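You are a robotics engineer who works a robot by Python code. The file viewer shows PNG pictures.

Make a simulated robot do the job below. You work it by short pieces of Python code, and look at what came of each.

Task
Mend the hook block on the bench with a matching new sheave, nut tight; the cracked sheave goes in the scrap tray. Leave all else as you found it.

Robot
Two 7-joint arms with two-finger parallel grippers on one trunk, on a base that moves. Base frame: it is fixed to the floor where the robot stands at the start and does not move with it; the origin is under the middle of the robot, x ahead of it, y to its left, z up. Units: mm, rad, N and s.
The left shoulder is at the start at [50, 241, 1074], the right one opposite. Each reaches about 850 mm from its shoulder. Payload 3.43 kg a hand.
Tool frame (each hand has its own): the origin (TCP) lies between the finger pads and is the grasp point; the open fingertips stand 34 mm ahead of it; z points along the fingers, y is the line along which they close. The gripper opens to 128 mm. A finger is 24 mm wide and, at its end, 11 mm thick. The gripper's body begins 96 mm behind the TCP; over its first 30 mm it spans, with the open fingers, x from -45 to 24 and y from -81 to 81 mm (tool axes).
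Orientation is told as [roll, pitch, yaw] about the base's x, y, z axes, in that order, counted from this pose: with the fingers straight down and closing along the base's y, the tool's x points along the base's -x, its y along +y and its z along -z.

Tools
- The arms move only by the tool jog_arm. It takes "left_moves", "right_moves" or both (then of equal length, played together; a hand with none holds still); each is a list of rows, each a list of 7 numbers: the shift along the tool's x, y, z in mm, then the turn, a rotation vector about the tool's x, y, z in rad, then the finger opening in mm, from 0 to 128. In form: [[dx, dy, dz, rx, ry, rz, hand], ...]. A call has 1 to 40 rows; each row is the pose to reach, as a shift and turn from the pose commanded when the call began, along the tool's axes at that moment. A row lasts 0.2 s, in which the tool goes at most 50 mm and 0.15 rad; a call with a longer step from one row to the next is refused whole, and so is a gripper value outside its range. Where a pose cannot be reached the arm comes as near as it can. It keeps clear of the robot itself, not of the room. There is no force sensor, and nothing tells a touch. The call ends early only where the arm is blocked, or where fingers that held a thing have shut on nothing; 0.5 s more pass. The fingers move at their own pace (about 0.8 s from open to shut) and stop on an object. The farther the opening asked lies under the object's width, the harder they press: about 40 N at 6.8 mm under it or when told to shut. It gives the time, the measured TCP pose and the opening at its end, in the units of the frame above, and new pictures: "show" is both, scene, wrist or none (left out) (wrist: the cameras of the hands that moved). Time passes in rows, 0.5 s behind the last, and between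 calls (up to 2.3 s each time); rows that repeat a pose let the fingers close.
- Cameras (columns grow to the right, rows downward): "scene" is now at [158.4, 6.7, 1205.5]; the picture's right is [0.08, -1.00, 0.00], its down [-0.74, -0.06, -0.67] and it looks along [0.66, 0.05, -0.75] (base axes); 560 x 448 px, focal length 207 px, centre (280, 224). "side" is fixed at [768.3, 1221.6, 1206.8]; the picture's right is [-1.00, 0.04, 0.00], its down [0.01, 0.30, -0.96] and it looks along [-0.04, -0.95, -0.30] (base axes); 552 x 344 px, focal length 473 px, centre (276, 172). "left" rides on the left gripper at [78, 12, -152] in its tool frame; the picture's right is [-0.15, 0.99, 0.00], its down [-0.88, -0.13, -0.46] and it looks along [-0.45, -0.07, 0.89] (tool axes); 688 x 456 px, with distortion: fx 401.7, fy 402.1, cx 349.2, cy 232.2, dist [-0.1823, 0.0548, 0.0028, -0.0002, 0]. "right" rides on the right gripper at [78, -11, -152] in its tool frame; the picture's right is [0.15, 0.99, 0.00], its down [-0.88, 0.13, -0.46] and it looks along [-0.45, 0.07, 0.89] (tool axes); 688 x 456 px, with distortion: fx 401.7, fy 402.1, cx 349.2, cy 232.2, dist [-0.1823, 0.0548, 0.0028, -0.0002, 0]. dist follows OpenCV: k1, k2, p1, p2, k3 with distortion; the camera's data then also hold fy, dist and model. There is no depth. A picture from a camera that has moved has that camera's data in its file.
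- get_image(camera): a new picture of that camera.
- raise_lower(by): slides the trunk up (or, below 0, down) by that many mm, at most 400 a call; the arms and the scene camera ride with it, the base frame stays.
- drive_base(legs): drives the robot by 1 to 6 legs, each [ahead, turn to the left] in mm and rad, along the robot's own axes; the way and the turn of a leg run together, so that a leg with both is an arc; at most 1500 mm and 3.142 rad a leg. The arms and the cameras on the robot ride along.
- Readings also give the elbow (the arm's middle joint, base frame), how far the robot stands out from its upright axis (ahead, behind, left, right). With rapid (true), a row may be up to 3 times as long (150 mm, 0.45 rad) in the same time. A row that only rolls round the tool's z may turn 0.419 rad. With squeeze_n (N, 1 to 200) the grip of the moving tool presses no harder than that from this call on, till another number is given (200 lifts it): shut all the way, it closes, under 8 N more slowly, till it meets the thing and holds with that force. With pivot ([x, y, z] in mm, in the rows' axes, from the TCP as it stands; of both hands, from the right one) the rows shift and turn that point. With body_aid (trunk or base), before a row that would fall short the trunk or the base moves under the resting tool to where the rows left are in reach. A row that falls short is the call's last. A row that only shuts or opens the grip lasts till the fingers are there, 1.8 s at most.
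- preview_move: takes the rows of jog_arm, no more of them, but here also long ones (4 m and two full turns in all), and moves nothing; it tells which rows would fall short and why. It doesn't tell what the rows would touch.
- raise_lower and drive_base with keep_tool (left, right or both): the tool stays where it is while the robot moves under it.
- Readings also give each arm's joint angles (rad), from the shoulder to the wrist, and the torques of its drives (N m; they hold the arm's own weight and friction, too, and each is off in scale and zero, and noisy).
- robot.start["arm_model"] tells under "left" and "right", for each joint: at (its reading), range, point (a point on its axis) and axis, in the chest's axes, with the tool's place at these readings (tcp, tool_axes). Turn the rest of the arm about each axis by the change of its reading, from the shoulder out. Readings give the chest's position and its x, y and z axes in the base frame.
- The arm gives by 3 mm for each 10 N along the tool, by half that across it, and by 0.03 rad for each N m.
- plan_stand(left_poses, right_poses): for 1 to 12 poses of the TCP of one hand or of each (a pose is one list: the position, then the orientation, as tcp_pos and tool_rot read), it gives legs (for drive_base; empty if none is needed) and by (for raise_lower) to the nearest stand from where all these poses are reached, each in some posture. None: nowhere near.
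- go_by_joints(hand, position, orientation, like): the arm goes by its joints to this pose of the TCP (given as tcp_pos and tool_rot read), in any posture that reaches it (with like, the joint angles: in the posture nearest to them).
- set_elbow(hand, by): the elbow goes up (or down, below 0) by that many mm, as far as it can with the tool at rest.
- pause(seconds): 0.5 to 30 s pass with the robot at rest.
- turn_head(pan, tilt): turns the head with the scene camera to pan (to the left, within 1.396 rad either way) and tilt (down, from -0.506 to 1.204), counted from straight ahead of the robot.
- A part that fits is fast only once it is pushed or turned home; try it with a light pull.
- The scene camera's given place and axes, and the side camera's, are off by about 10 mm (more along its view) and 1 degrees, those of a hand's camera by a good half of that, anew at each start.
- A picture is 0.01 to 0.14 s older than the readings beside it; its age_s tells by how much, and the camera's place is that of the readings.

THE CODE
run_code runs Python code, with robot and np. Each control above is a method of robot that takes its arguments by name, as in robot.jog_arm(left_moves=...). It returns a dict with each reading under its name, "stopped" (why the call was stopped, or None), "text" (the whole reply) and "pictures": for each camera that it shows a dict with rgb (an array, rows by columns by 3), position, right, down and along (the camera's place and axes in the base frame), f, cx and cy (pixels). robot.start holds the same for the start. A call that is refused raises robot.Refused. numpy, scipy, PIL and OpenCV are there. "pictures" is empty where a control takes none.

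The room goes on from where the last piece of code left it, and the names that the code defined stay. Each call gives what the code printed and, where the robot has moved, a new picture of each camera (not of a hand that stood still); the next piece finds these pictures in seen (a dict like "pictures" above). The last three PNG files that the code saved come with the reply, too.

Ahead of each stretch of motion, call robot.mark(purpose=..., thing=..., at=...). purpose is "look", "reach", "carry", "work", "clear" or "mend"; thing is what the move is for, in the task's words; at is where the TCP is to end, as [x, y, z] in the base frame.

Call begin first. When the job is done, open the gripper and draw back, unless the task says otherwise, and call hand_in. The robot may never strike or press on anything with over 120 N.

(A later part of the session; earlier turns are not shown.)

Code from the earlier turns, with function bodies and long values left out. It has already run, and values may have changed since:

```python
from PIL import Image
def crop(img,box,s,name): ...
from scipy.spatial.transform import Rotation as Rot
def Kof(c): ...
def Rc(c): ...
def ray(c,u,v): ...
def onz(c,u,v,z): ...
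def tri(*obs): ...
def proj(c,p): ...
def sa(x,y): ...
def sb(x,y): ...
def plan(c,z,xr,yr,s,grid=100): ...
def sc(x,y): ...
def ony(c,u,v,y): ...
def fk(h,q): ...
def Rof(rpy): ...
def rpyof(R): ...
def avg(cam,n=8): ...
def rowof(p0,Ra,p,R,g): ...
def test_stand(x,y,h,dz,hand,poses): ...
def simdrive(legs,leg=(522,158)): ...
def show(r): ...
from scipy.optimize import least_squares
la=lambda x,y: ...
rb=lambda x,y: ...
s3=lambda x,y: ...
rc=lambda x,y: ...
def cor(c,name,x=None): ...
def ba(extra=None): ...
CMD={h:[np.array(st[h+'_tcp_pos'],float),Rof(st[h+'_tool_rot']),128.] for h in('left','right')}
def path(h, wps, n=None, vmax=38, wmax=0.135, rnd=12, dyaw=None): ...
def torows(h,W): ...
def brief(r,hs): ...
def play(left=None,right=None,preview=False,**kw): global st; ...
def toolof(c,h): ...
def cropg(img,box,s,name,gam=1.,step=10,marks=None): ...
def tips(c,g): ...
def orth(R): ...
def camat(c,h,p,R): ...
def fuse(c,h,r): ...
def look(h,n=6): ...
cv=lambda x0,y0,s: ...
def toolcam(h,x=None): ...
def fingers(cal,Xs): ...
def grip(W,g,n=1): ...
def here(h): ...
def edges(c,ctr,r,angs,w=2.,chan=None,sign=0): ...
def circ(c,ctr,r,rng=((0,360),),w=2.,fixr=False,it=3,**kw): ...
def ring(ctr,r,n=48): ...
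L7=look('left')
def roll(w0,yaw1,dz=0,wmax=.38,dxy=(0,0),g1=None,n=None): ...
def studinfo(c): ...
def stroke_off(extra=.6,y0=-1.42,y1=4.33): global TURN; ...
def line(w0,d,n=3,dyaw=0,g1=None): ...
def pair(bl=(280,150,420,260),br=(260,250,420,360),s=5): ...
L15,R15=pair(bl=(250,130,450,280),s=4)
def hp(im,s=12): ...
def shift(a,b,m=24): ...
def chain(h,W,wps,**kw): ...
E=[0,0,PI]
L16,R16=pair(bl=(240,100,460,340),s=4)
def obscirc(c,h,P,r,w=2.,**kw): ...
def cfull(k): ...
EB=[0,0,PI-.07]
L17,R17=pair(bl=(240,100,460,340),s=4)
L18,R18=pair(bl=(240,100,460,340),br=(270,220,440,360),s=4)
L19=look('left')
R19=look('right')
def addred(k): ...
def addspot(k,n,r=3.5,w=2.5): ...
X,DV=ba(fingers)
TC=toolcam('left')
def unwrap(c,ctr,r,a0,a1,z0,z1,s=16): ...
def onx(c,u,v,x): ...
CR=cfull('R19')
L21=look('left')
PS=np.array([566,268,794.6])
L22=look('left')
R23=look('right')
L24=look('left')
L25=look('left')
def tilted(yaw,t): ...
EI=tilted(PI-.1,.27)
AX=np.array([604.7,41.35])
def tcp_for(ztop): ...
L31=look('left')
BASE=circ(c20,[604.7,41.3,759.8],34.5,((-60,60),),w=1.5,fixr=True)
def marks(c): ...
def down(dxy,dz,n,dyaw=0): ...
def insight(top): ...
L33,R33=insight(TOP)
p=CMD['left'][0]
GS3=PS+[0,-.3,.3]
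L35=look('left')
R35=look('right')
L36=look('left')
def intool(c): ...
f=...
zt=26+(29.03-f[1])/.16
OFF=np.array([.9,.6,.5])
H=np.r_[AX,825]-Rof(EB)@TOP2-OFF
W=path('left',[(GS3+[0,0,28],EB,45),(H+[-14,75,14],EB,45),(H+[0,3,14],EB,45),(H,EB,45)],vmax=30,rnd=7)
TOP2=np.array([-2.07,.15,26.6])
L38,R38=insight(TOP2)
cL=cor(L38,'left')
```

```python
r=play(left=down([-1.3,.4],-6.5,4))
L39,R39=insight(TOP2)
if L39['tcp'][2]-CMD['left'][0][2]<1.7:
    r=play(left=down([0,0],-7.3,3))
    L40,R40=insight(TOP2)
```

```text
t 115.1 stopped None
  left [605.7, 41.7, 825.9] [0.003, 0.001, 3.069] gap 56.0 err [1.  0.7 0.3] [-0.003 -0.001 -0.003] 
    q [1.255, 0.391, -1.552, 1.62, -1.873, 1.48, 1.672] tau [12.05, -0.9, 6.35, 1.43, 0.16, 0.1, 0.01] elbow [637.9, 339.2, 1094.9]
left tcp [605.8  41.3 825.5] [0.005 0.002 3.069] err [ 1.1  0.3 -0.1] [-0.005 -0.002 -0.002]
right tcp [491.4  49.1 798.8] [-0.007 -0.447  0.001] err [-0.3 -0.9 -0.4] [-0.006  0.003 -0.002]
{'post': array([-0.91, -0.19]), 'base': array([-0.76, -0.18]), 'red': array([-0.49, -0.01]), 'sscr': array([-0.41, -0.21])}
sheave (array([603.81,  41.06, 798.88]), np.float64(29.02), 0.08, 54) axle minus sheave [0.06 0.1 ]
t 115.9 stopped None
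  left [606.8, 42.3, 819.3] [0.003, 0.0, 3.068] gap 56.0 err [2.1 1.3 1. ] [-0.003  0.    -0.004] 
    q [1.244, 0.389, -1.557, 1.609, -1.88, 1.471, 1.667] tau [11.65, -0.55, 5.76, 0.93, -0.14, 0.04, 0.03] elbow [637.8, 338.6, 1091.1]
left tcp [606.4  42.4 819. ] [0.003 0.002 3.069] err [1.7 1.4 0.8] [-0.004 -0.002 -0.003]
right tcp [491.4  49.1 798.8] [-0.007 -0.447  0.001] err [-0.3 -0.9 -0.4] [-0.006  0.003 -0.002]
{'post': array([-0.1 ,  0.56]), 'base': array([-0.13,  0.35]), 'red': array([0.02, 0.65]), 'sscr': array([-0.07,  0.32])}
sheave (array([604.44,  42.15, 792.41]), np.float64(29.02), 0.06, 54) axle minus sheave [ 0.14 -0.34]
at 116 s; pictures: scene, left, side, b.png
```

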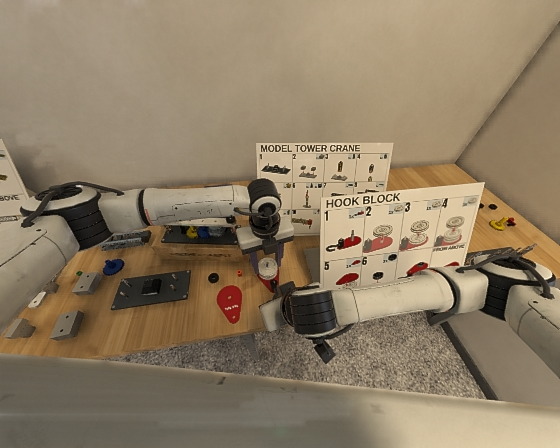

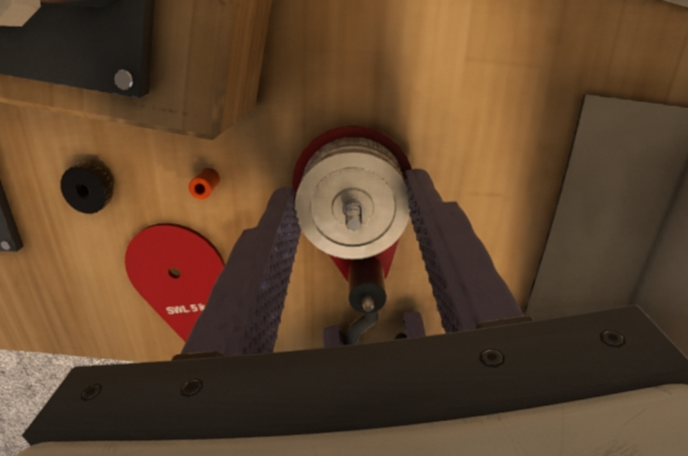

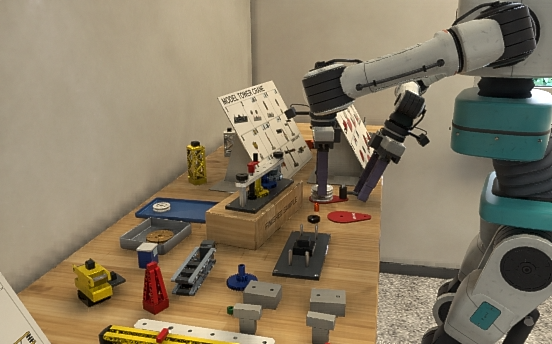

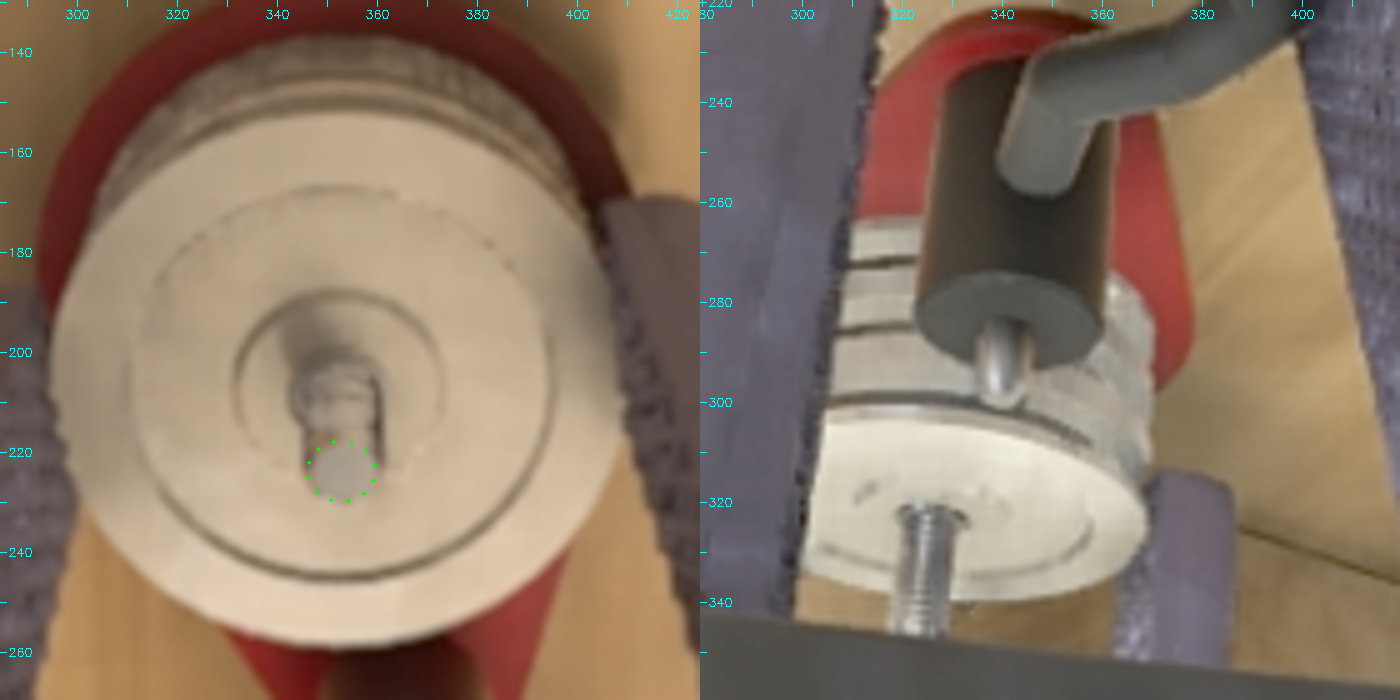

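```python
GP2=np.array([571.5,167.5,792.4])
robot.mark(purpose='reach',thing='cheek plate of the hook block',at=[float(v) for v in GP2])
p=CMD['left'][0]
W=grip(here('left'),68)[1:]
W=chain('left',W,[(p+[0,0,42],EB,72),(GP2+[12,-45,62],EB,80),(GP2+[0,0,22],EB,80),(GP2,EB,80)],vmax=30,rnd=7)
print(W.round(1))
r=play(left=W)
L41=look('left');R41=look('right')
def platefit(c,z=30.2):
    t=intool(c);f=circ(t,[0,0,z],34.5,((-75,-40),(40,75)),w=2.5);f=circ(t,f[0],34.5,((-108,-60),(60,108)),w=1.2)
    h=circ(t,f[0],4.2,w=2,chan=[0,1,1],sign=-1);print(f,'hole',h);return f
for c in(L17,L18,L19,L41): platefit(c)
Image.fromarray(np.hstack([cropg(c['rgb'],(265,120,440,325),4,None,.7) for c in(L19,L41)])).save('b.png')
Image.fromarray(np.hstack([cropg(c['rgb'],(290,240,400,350),5,None,.7) for c in(R19,R41)])).save('c.png')
```

```text
[[604.7  41.  818.3   0.    0.    3.1  68. ]
 [604.7  41.  825.8   0.    0.    3.1  68.7]
 [604.7  41.1 848.4   0.    0.    3.1  70.9]
 [600.1  58.5 859.    0.    0.    3.1  73.7]
 [592.6  87.4 856.9   0.    0.    3.1  76.6]
 [585.2 116.1 854.5   0.    0.    3.1  79.3]
 [578.9 139.6 839.2   0.    0.    3.1  80. ]
 [573.2 161.2 819.5   0.    0.    3.1  80. ]
 [571.5 167.5 799.9   0.    0.    3.1  80. ]
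 [571.5 167.5 792.4   0.    0.    3.1  80. ]]
t 118.7 stopped None
  left [572.2, 167.0, 794.4] [0.002, -0.002, 3.07] gap 78.8 err [ 0.7 -0.5  2. ] [-0.002  0.002 -0.002] 
    q [1.155, 0.763, -1.63, 2.047, -1.998, 1.407, 1.761] tau [10.16, 0.68, 5.65, 2.04, 0.1, 0.04, 0.1] elbow [632.2, 456.4, 1089.0]
left tcp [571.7 166.7 794.3] [ 0.003 -0.001  3.069] err [ 0.2 -0.8  1.9] [-0.003  0.001 -0.002]
right tcp [491.4  49.1 798.8] [-0.007 -0.447  0.001] err [-0.3 -0.9 -0.4] [-0.006  0.003 -0.002]
(array([-0.9, -0.1, 30.2]), np.float64(34.66), 0.09, 32) hole (array([-0.26,  0.22, 30.2 ]), np.float64(3.54), 0.15, 112)
(array([-0.75, -0.06, 30.2 ]), np.float64(34.65), 0.09, 32) hole (array([ 0.4 ,  0.14, 30.2 ]), np.float64(3.75), 0.19, 101)
(array([-0.5,  0.1, 30.2]), np.float64(34.77), 0.07, 32) hole (array([ 0.23, -0.1 , 30.2 ]), np.float64(3.58), 0.11, 118)
(array([ 1.14, -1.  , 30.2 ]), np.float64(34.52), 0.04, 32) hole (array([ 1.97, -1.06, 30.2 ]), np.float64(3.59), 0.1, 120)
at 119 s; pictures: scene, left, side, b.png, c.png
```

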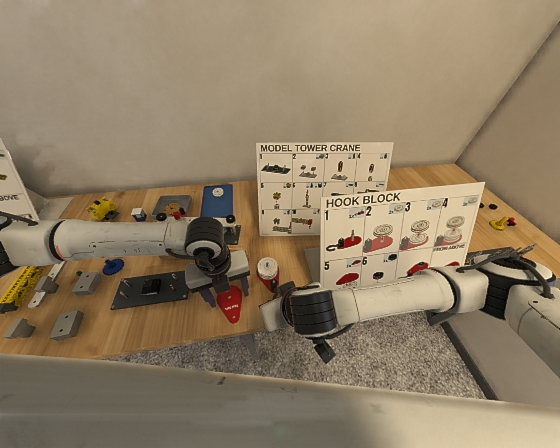

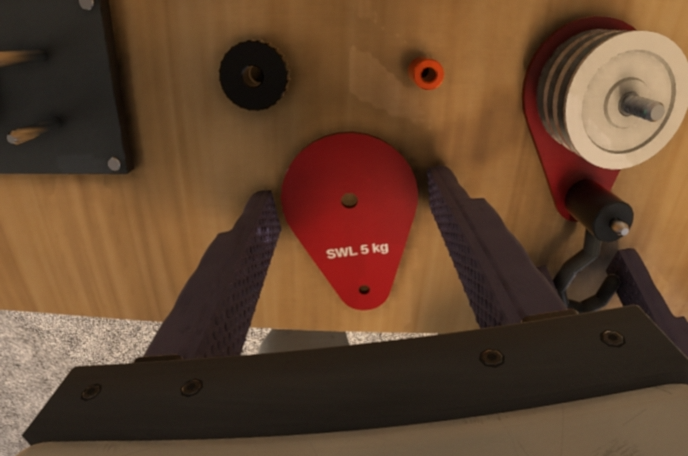

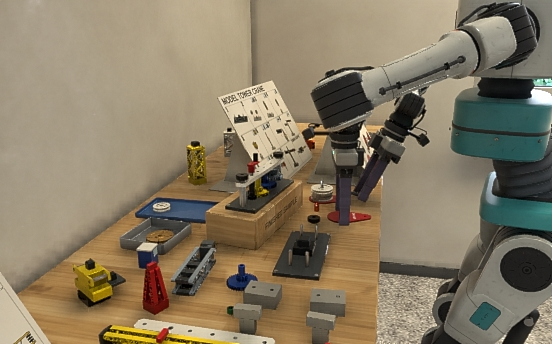

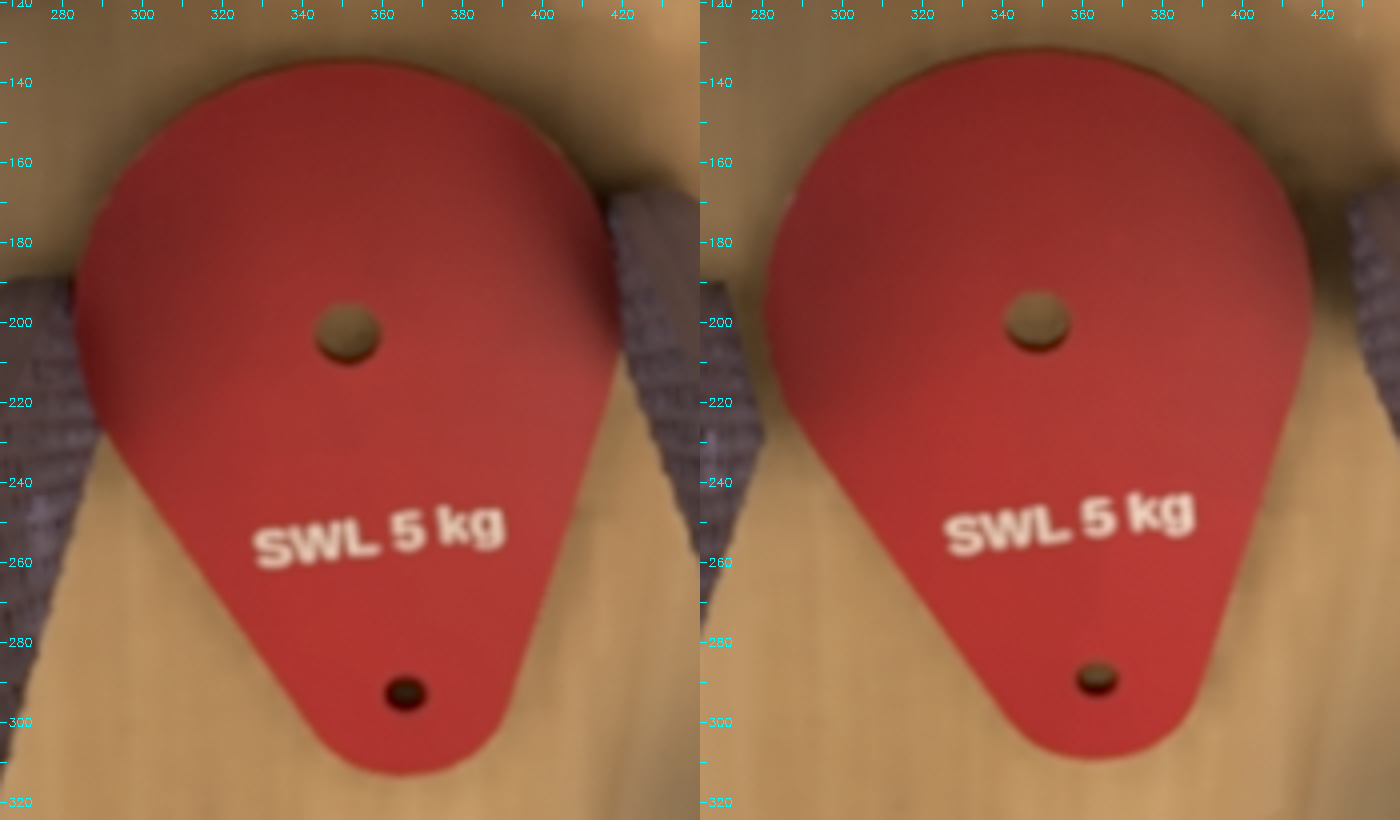

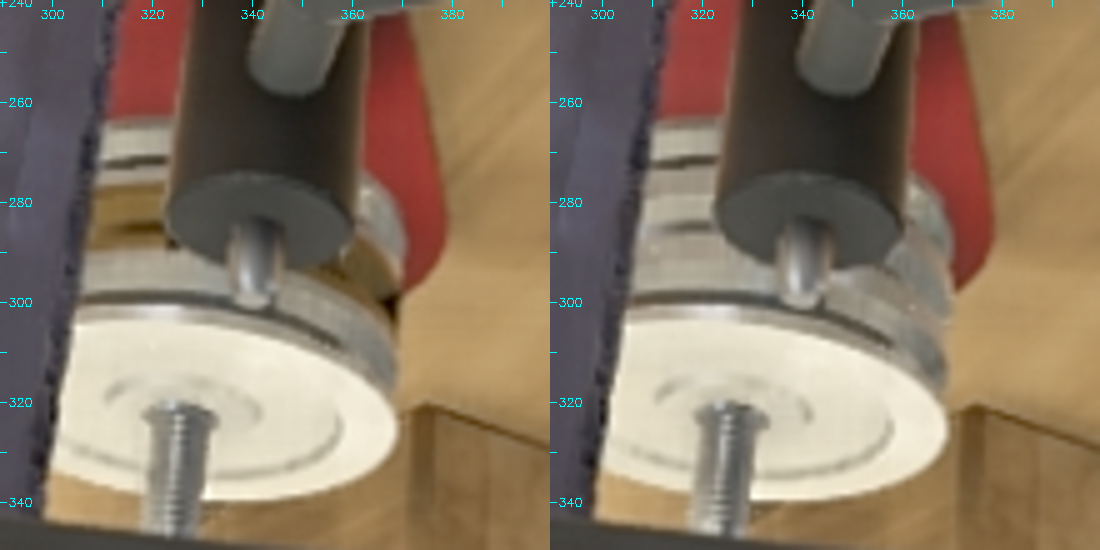

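```python
r=play(left=grip(line(here('left'),[.8,1.,.5],1),55))
L42=look('left');f=platefit(L42,30.9)
def holes(c,z):
    t=intool(c);f=platefit(c,z)
    a=circ(t,f[0],4.2,w=1.3,chan=[1,-2,0],sign=1);b=circ(t,f[0]+[-55.5,0,0],3.2,w=1.8,chan=[1,-1,0],sign=1);print(a,b,'len',np.linalg.norm(a[0]-b[0]).round(2),'ang',np.arctan2(*(a[0]-b[0])[[1,0]]).round(4));return a[0],b[0]
holes(L18,30.2);HA,HB=holes(L42,30.9)
assert 66<r['left_finger_gap']<71
d=Rof(EB)@(HA-HB);dy=np.arctan2(AX[1]-45.45,AX[0]-549.4)-np.arctan2(d[1],d[0]);print('dyaw',dy)
EP=[0,0,EB[2]+dy];OFF=np.array([1.1,.5,.5])
H=np.r_[AX,816]-Rof(EP)@HA-OFF
robot.mark(purpose='carry',thing='cheek plate of the hook block',at=[float(v) for v in H-[0,0,19]])
p=CMD['left'][0]
W=path('left',[(p+[0,0,25],EB,55),(H+[-14,80,14],EP,55),(H+[0,3,14],EP,55),(H,EP,55)],vmax=24,rnd=7);print(W.round(1))
r=play(left=W)
L43=look('left');R43=look('right');holes(L43,30.9)
Image.fromarray(np.hstack([cropg(c['rgb'],(290,270,400,355),6,None,.7) for c in(R18,R43)])).save('c.png')
cropg(L43['rgb'],(320,175,385,235),14,'b.png',.6);
```

```text
t 119.5 stopped None
  left [573.2, 168.5, 793.8] [0.0, 0.0, 3.07] gap 68.9 err [0.9 0.  0.9] [ 0.     0.    -0.002] 
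    q [1.157, 0.763, -1.63, 2.044, -1.997, 1.407, 1.758] tau [9.84, 0.61, 5.93, 1.66, 0.02, -0.11, 0.03] elbow [634.7, 457.5, 1089.2]
left tcp [573.4 168.3 793.5] [0.001 0.    3.069] err [ 1.1 -0.2  0.6] [-0.001 -0.    -0.003]
(array([-0.37,  0.13, 30.9 ]), np.float64(34.6), 0.14, 32) hole (array([ 0.28,  0.1 , 30.9 ]), np.float64(3.59), 0.09, 120)
(array([-0.75, -0.06, 30.2 ]), np.float64(34.65), 0.09, 32) hole (array([ 0.4 ,  0.14, 30.2 ]), np.float64(3.75), 0.19, 101)
(array([-0.35, -0.  , 30.2 ]), np.float64(3.91), 0.07, 120) (array([-56.86,   0.09,  30.2 ]), np.float64(2.93), 0.03, 120) len 56.51 ang -0.0016
(array([-0.37,  0.13, 30.9 ]), np.float64(34.6), 0.14, 32) hole (array([ 0.28,  0.1 , 30.9 ]), np.float64(3.59), 0.09, 120)
(array([ 0.05,  0.17, 30.9 ]), np.float64(3.81), 0.11, 120) (array([-55.93,   0.12,  30.9 ]), np.float64(2.97), 0.03, 120) len 55.98 ang 0.0009
dyaw -0.0031124706999420826
[[572.3 168.5 798.3   0.    0.    3.1  55. ]
 [572.7 167.5 813.9   0.    0.    3.1  55. ]
 [577.5 154.3 830.6   0.    0.    3.1  55. ]
 [583.6 137.3 845.8   0.    0.    3.1  55. ]
 [589.5 119.6 858.9   0.    0.    3.1  55. ]
 [593.9  97.  860.4   0.    0.    3.1  55. ]
 [598.1  73.9 860.4   0.    0.    3.1  55. ]
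 [602.2  51.4 859.8   0.    0.    3.1  55. ]
 [603.5  42.4 851.3   0.    0.    3.1  55. ]
 [603.6  41.  846.4   0.    0.    3.1  55. ]]
t 121.9 stopped None
  left [604.8, 41.7, 846.7] [0.0, 0.0, 3.068] gap 68.9 err [1.2 0.7 0.3] [ 0.  0. -0.] 
    q [1.285, 0.396, -1.524, 1.642, -1.836, 1.525, 1.679] tau [12.74, 0.11, 7.26, 1.67, -0.07, -0.16, 0.05] elbow [638.3, 340.6, 1102.8]
left tcp [604.7  41.6 846.9] [ 0.001 -0.001  3.068] err [1.1 0.6 0.5] [-0.     0.001 -0.001]
right tcp [491.4  49.1 798.8] [-0.007 -0.447  0.001] err [-0.3 -0.9 -0.4] [-0.006  0.003 -0.002]
(array([-0.42,  0.03, 30.9 ]), np.float64(34.45), 0.12, 32) hole (array([-1.27, -0.05, 30.9 ]), np.float64(5.07), 0.11, 113)
(array([-0.36,  0.18, 30.9 ]), np.float64(4.06), 0.1, 120) (array([-55.88,   0.12,  30.9 ]), np.float64(2.89), 0.04, 120) len 55.52 ang 0.0011
at 122 s; pictures: scene, left, side, c.png, b.png
```

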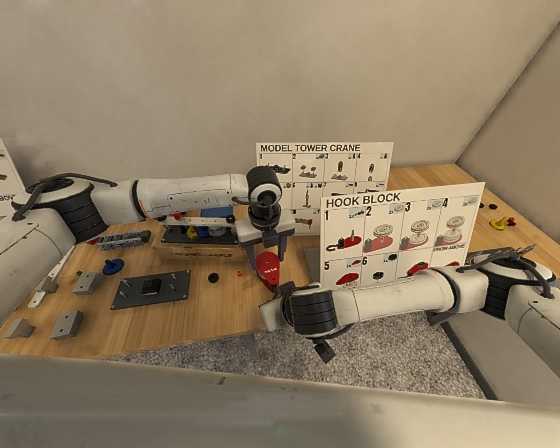

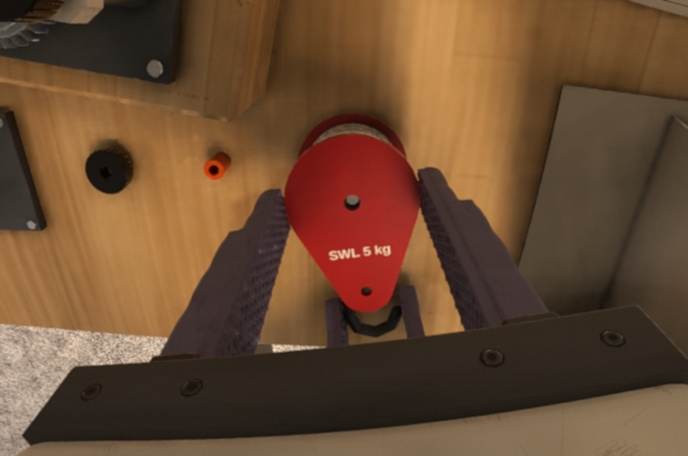

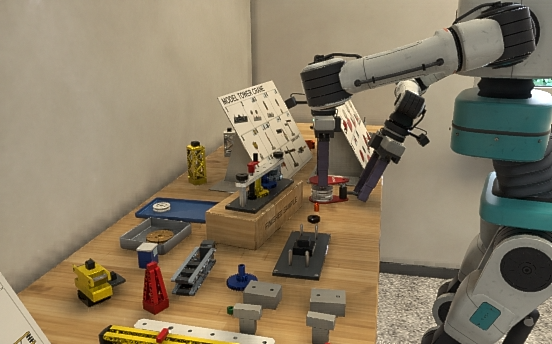

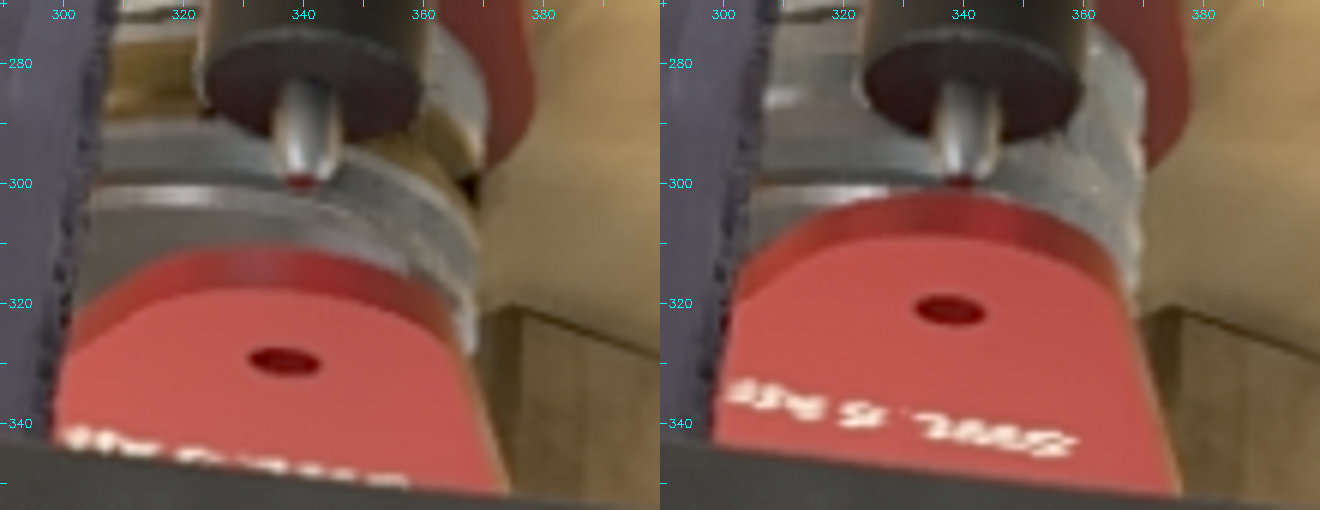

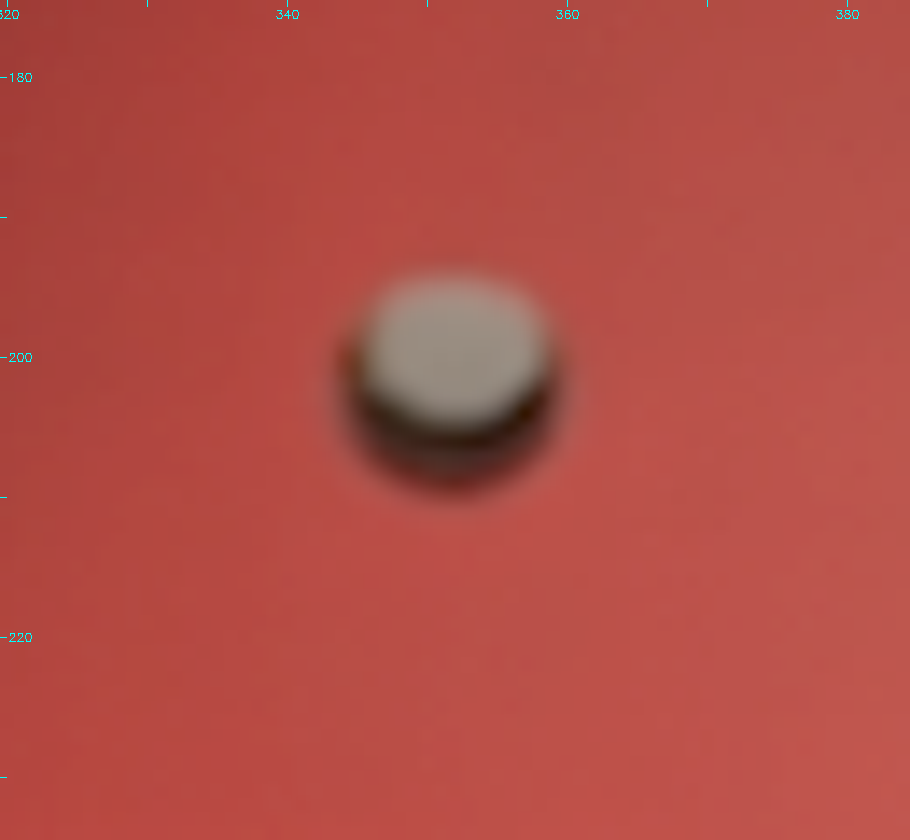

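```python
def marks2(c):
    cL=cor(c,'left');d={}
    d['base']=circ(cL,BASE[0],34.5,((-40,40),),w=1.5,fixr=True)[0]-BASE[0]
    d['red']=circ(cL,X['red'],3,w=2,chan=[1,0,0],sign=1)[0]-X['red']
    for n in('sscr','scrF'): d[n]=circ(cL,X[n],3.5,w=2.5,chan=[1,1,1],sign=-1)[0]-X[n]
    Pw=np.array([BASE[0],X['red'],X['sscr'],X['scrF']]);uv=proj(cL,Pw+np.array(list(d.values())))
    def mk(x): return cor(camat(c,'left',c['tcp']+x[:3],Rot.from_rotvec(x[3:]).as_matrix()@c['R']),'left')
    s=least_squares(lambda x:np.r_[((proj(mk(x),Pw)-uv)/.3).ravel(),x[:3]/.6,x[3:]/.001],np.zeros(6),x_scale=[1,1,1,.002,.002,.002])
    o=mk(s.x);print('tcp refined',o['tcp'].round(2),rpyof(o['R']).round(4),'res',np.abs(s.fun).max().round(1));return o
for a,b,uv in((L17,R17,(339.6,292.7)),(L18,R18,(336.8,329.7)),(L43,R43,(337.8,321.2))):
    o=marks2(a);hb=circ(intool(a),[-56.3,0,30.5],3,((0,360),) if a is not L17 else((-80,80),),w=1.8,chan=[1,-1,0],sign=1,fixr=True)[0]
    ph=tri((o,*proj(TC,hb)[0]),(CR,*uv));print(' pinhole',ph,'tool',(o['R'].T@(ph[0]-o['tcp'])).round(2))
    t=dict(o);print(' stud',circ(t,[604.5,41.4,809.7],3.05,((100,260),),w=1.2,fixr=True,chan=[0,1,1],sign=-1))
    for z in(30.2,31,32): print('  ',z,circ(o,o['tcp']+o['R']@[-.5,0,z],34.5,((-108,-55),(55,108)),w=1.5))
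```

```text
tcp refined [605.3   41.53 826.84] [0.001 0.004 3.071] res 0.7
 pinhole (array([549.7,  45.3, 797.5]), [0.3, 0.3]) tool [-55.85   0.11  29.11]
 stud (array([604.32,  41.5 , 809.7 ]), 3.05, 0.03, 54)
   30.2 (array([604.61,  41.6 , 796.64]), np.float64(34.67), 0.15, 36)
   31 (array([604.28,  41.68, 795.84]), np.float64(34.82), 0.15, 36)
   32 (array([603.86,  41.77, 794.84]), np.float64(35.01), 0.15, 36)
tcp refined [605.29  41.51 849.61] [0.001 0.004 3.072] res 2.0
 pinhole (array([549.1,  45.3, 819.7]), [0.0, 0.0]) tool [-56.45   0.08  29.66]
 stud (array([603.84,  41.62, 809.7 ]), 3.05, 0.1, 47)
   30.2 (array([604.58,  41.58, 819.4 ]), np.float64(34.67), 0.12, 36)
   31 (array([604.25,  41.65, 818.6 ]), np.float64(34.82), 0.12, 36)
   32 (array([603.83,  41.74, 817.6 ]), np.float64(35.01), 0.12, 36)
tcp refined [605.12  41.47 846.47] [ 0.001 -0.     3.069] res 0.9
 pinhole (array([548.9,  45.5, 814.9]), [0.0, 0.0]) tool [-56.35   0.05  31.59]
 stud (array([603.91,  41.33, 809.7 ]), 3.05, 0.03, 54)
   30.2 (array([604.95,  41.32, 816.27]), np.float64(34.36), 0.15, 36)
   31 (array([604.61,  41.39, 815.47]), np.float64(34.51), 0.15, 36)
   32 (array([604.19,  41.48, 814.47]), np.float64(34.7), 0.15, 36)
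at 122 s; pictures: none, as the robot has not moved
```

```python
def plateview():
    a=look('left');b=look('right');o=marks2(a);holes(a,31.8)
    Image.fromarray(np.hstack([cropg(a['rgb'],(290,170,420,320),4,None,.7),cropg(b['rgb'],(290,255,400,355),6,None,.7),cropg(R17['rgb'],(310,255,370,355),6,None,.7)])).save('b.png');return a,b
r=play(left=down([0,0],-7,4))
L44,R44=plateview()
```

```text
t 122.9 stopped None
  left [603.7, 42.3, 839.9] [0.002, 0.0, 3.068] gap 68.9 err [0.1 1.3 0.5] [-0.002  0.    -0.   ] 
    q [1.272, 0.396, -1.531, 1.639, -1.85, 1.511, 1.679] tau [13.09, 0.18, 7.28, 1.66, 0.12, 0.02, 0.07] elbow [640.1, 339.2, 1096.9]
left tcp [603.8  42.  840.3] [0.003 0.    3.069] err [0.3 1.  0.9] [-0.003  0.     0.001]
right tcp [491.4  49.1 798.8] [-0.007 -0.447  0.001] err [-0.3 -0.9 -0.4] [-0.006  0.003 -0.002]
tcp refined [604.79  41.85 839.65] [ 0.003 -0.     3.068] res 1.6
(array([-0.71, -0.02, 31.8 ]), np.float64(34.58), 0.13, 32) hole (array([-1.28,  0.49, 31.8 ]), np.float64(3.18), 0.02, 120)
(array([-1.23,  0.49, 31.8 ]), np.float64(3.31), 0.06, 120) (array([-56.63,   0.03,  31.8 ]), np.float64(2.85), 0.02, 120) len 55.4 ang 0.0083
at 123 s; pictures: scene, left, side, b.png
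```

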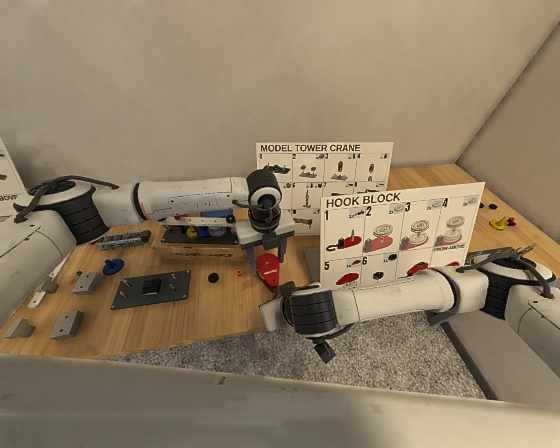

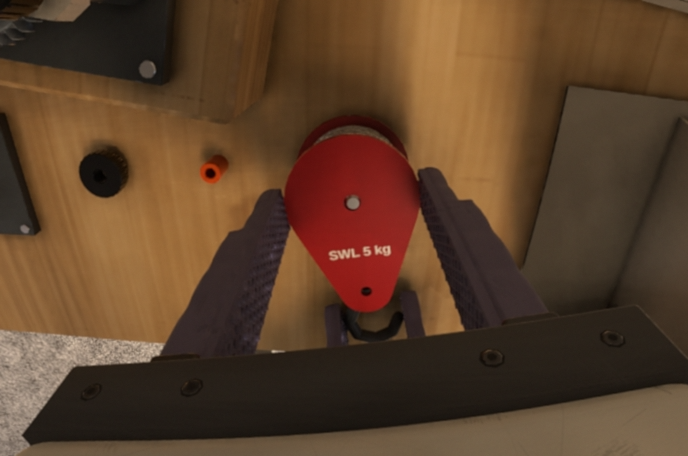

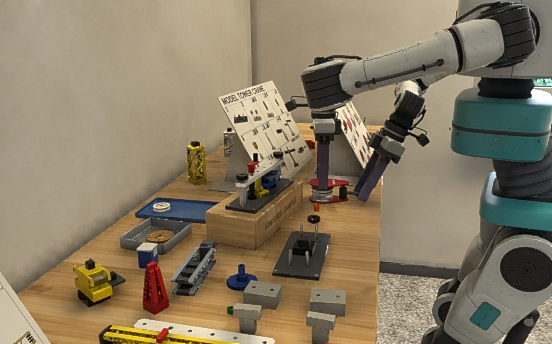

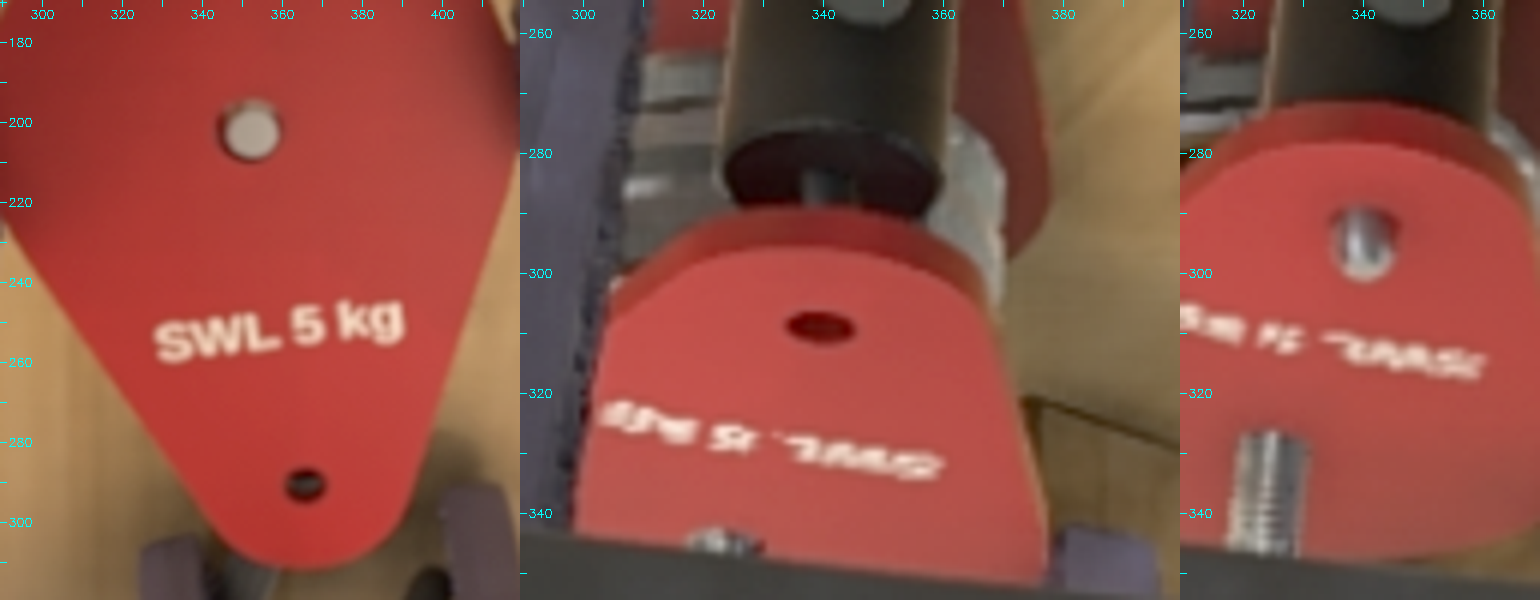

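```python
r=play(left=down([0.2,-.4],-11.2,5));brief(r,['right'])
L45,R45=plateview()
```

```text
t 124.2 stopped None
  left [605.4, 42.1, 828.5] [0.002, -0.002, 3.068] gap 68.9 err [1.6 1.5 0.3] [-0.002  0.002 -0.   ] 
    q [1.255, 0.391, -1.541, 1.623, -1.864, 1.494, 1.67] tau [12.3, -0.64, 6.63, 1.09, 0.12, 0.01, 0.01] elbow [639.1, 342.6, 1092.5]
t 124.2 stopped None
  right [491.0, 49.5, 798.9] [-0.007, -0.447, 0.001] gap 41.9 err [-0.7 -0.5 -0.2] [-0.006  0.003 -0.002] 
    q [1.052, 0.346, -1.742, 2.103, -2.606, 1.433, -1.798] tau [8.78, -0.97, 5.7, 2.51, -0.5, -0.11, 0.1] elbow [295.4, -231.8, 1034.0]
left tcp [605.   41.8 827.9] [ 0.003 -0.002  3.069] err [ 1.2  1.1 -0.3] [-0.003  0.002  0.   ]
right tcp [491.4  49.1 798.8] [-0.007 -0.447  0.001] err [-0.3 -0.9 -0.4] [-0.006  0.003 -0.002]
tcp refined [605.15  41.89 828.01] [ 0.002 -0.002  3.069] res 1.4
(array([-0.92, -0.03, 31.8 ]), np.float64(34.64), 0.14, 32) hole (array([-0.47,  0.55, 31.8 ]), np.float64(3.53), 0.17, 116)
(array([-1.02,  0.23, 31.8 ]), np.float64(4.15), 0.12, 107) (array([-57.01,   0.15,  31.8 ]), np.float64(3.68), 0.24, 120) len 55.99 ang 0.0014
at 124 s; pictures: scene, left, side, b.png
```

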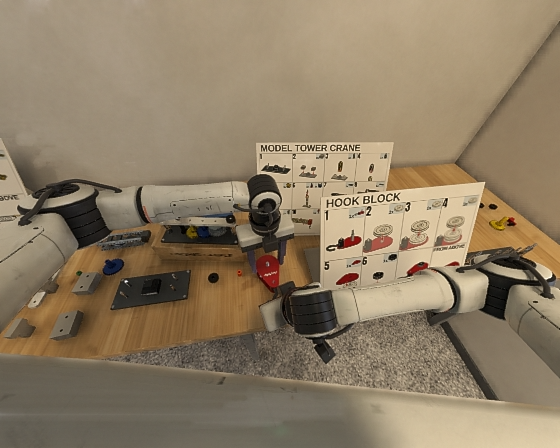

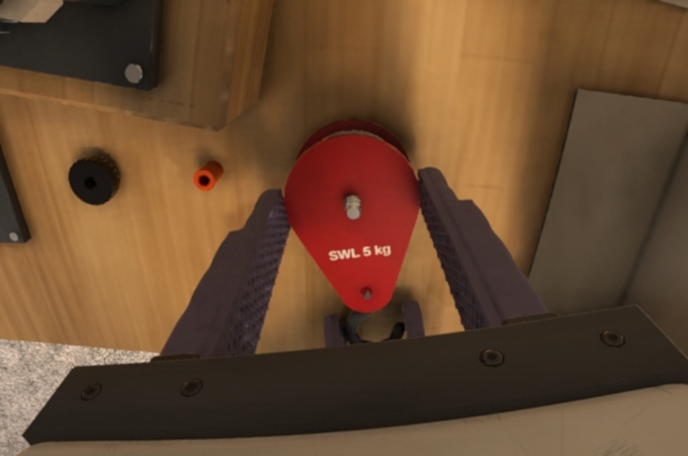

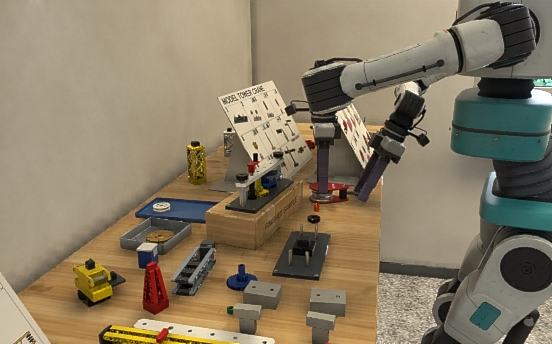

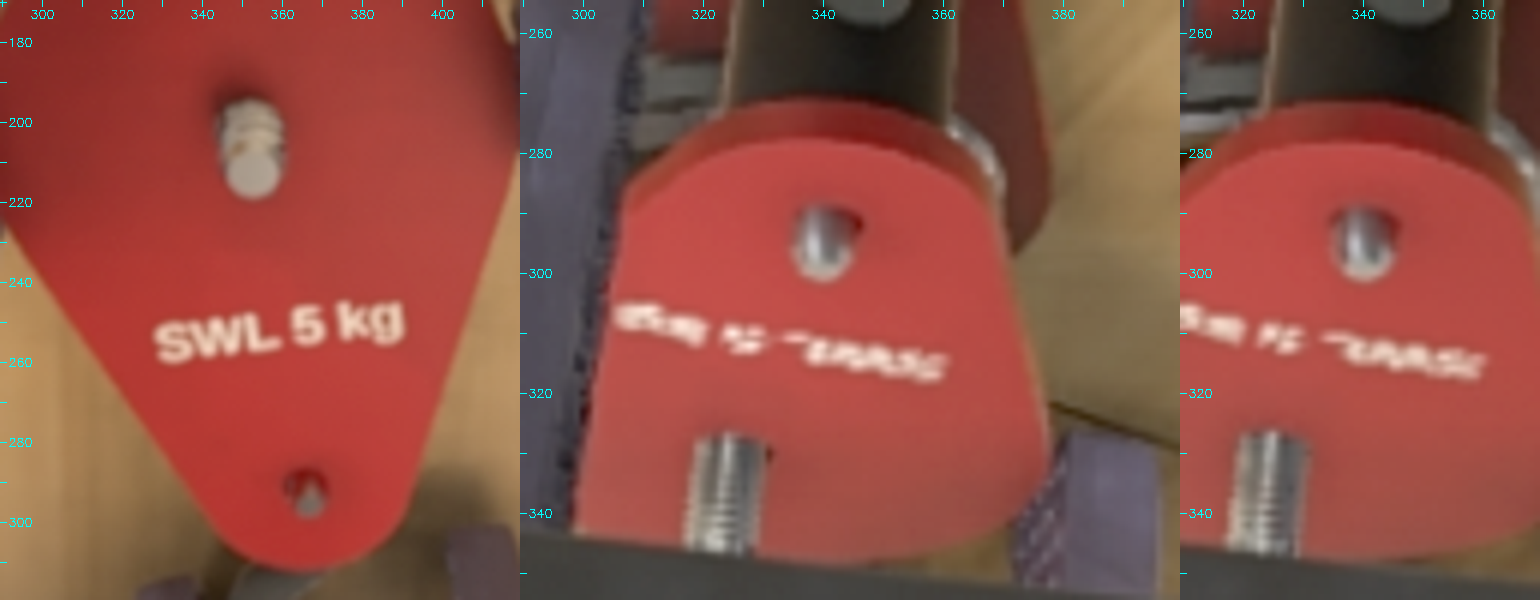

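```python
for z in(771,773,775):
    print(z,[circ(cor(c,'left'),[642,196,z],14.5,rg,w=2.5,chan=[1,1,0],sign=1)[:3] for c,rg in((L19,((0,360),)),(L41,((0,360),)),(L45,((30,190),)),(L36,((190,330),)))])
GN2=np.array([641.0,195.2,795.6])
robot.mark(purpose='reach',thing='nut',at=[float(v) for v in GN2])
p=CMD['left'][0]
W=grip(here('left'),79)[1:]
W=chain('left',W,[(p+[0,0,32],EP,79),(GN2+[-10,-45,58],E,55),(GN2+[0,0,30],E,44),(GN2,E,42)],vmax=30,rnd=7)
print(W.round(1))
r=play(left=W)
L46=look('left');R46=look('right')
for c in(L7,L15,L46): print(circ(intool(c),[0,0,23.7],14.5,((135,225),),w=2.5,fixr=True),circ(intool(c),[0,0,23.7],14.5,((100,260),),w=2.5))
Image.fromarray(np.hstack([cropg(c['rgb'],(290,150,410,260),5,None,.6) for c in(L15,L46)])).save('b.png')
Image.fromarray(np.hstack([cropg(c['rgb'],(290,255,400,355),5,None,.7) for c in(R16,R46)])).save('c.png')
```

```text
code17:16: RuntimeWarning: invalid value encountered in divide
  ww=m[lo:hi+1]-.6*m[i];out.append((pts[lo:hi+1]*ww[:,None]).sum(0)/ww.sum())
Traceback (most recent call last):
  File "code58", line 3, in <module>
    print(z,[circ(cor(c,'left'),[642,196,z],14.5,rg,w=2.5,chan=[1,1,0],sign=1)[:3] for c,rg in((L19,((0,360),)),(L41,((0,360),)),(L45,((30,190),)),(L36,((190,330),)))])
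             ~~~~^^^^^^^^^^^^^^^^^^^^^^^^^^^^^^^^^^^^^^^^^^^^^^^^^^^^^^^^^^^^^
  File "code17", line 22, in circ
    s=least_squares(lambda x:np.hypot(E[:,0]-x[0],E[:,1]-x[1])-(r if fixr else x[2]),[ctr[0],ctr[1],r],loss='cauchy',f_scale=.2)
ValueError: Residuals are not finite in the initial point.
at 124 s; pictures: none, as the robot has not moved
```

```python
_edges=edges
def edges(*a,**k):
    with np.errstate(all='ignore'): E_=_edges(*a,**k)
    return E_[np.isfinite(E_).all(1)]
for z in(771,773):
    print(z,[circ(cor(c,'left'),[642,196,z],14.5,rg,w=2.5,chan=[1,1,0],sign=1)[:3] for c,rg in((L19,((0,360),)),(L41,((0,360),)),(L45,((30,190),)))])
GN2=np.array([641.0,195.2,795.6])
robot.mark(purpose='reach',thing='nut',at=[float(v) for v in GN2])
p=CMD['left'][0]
W=grip(here('left'),79)[1:]
W=chain('left',W,[(p+[0,0,32],EP,79),(GN2+[-14,-35,58],E,55),(GN2+[0,0,30],E,44),(GN2,E,42)],vmax=30,rnd=7)
print(W.round(1))
r=play(left=W)
L46=look('left');R46=look('right')
for c in(L7,L15,L46): print(circ(intool(c),[0,0,23.7],14.5,((135,225),),w=2.5,fixr=True),circ(intool(c),[0,0,23.7],14.5,((100,260),),w=2.5))
Image.fromarray(np.hstack([cropg(c['rgb'],(290,150,410,260),5,None,.6) for c in(L15,L46)])).save('b.png')
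Image.fromarray(np.hstack([cropg(c['rgb'],(290,255,400,355),5,None,.7) for c in(R16,R46)])).save('c.png')
```

```text
771 [(array([643.1 , 195.38, 771.  ]), np.float64(15.0), 0.12), (array([642.49, 194.7 , 771.  ]), np.float64(15.06), 0.1), (array([643.07, 195.39, 771.  ]), np.float64(14.9), 0.04)]
773 [(array([643.21, 194.89, 773.  ]), np.float64(14.83), 0.11), (array([642.58, 194.21, 773.  ]), np.float64(14.89), 0.1), (array([643.45, 193.79, 773.  ]), np.float64(14.76), 0.04)]
[[603.8  40.6 828.2   0.    0.    3.1  79. ]
 [603.8  40.6 835.    0.    0.    3.1  79. ]
 [603.9  41.6 854.2   0.    0.    3.1  78.8]
 [608.4  64.5 858.9   0.    0.    3.1  74.2]
 [614.   93.5 857.3   0.    0.    3.1  68.4]
 [619.7 122.5 855.7   0.    0.    3.1  62.6]
 [625.4 151.5 853.9   0.    0.    3.1  56.7]
 [633.2 175.7 841.2   0.    0.    3.1  50.1]
 [640.6 194.1 821.8   0.    0.    3.1  44. ]
 [641.  195.2 802.3   0.    0.    3.1  42.4]
 [641.  195.2 795.6   0.    0.    3.1  42. ]]
t 127.3 stopped None
  left [640.9, 196.1, 797.1] [0.001, -0.005, 3.139] gap 43.9 err [-0.1  0.9  1.5] [-0.001  0.005 -0.003] 
    q [1.164, 0.874, -1.566, 1.918, -1.922, 1.374, 1.578] tau [9.87, 1.69, 6.19, 1.23, -0.12, 0.01, 0.08] elbow [625.4, 488.7, 1099.2]
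left tcp [640.5 195.8 797.2] [ 0.001 -0.003  3.138] err [-0.5  0.6  1.6] [-0.001  0.003 -0.003]
right tcp [491.4  49.1 798.7] [-0.006 -0.447  0.001] err [-0.3 -0.9 -0.4] [-0.006  0.003 -0.002]
(array([-0.26, -0.41, 23.7 ]), 14.5, 0.05, 30) (array([ 0.03, -0.41, 23.7 ]), np.float64(14.76), 0.04, 54)
(array([ 1.31,  0.05, 23.7 ]), 14.5, 0.04, 30) (array([ 1.66,  0.02, 23.7 ]), np.float64(14.83), 0.05, 54)
(array([ 2.63,  1.21, 23.7 ]), 14.5, 0.03, 30) (array([ 3.  ,  1.17, 23.7 ]), np.float64(14.84), 0.04, 54)
at 127 s; pictures: scene, left, side, b.png, c.png
```

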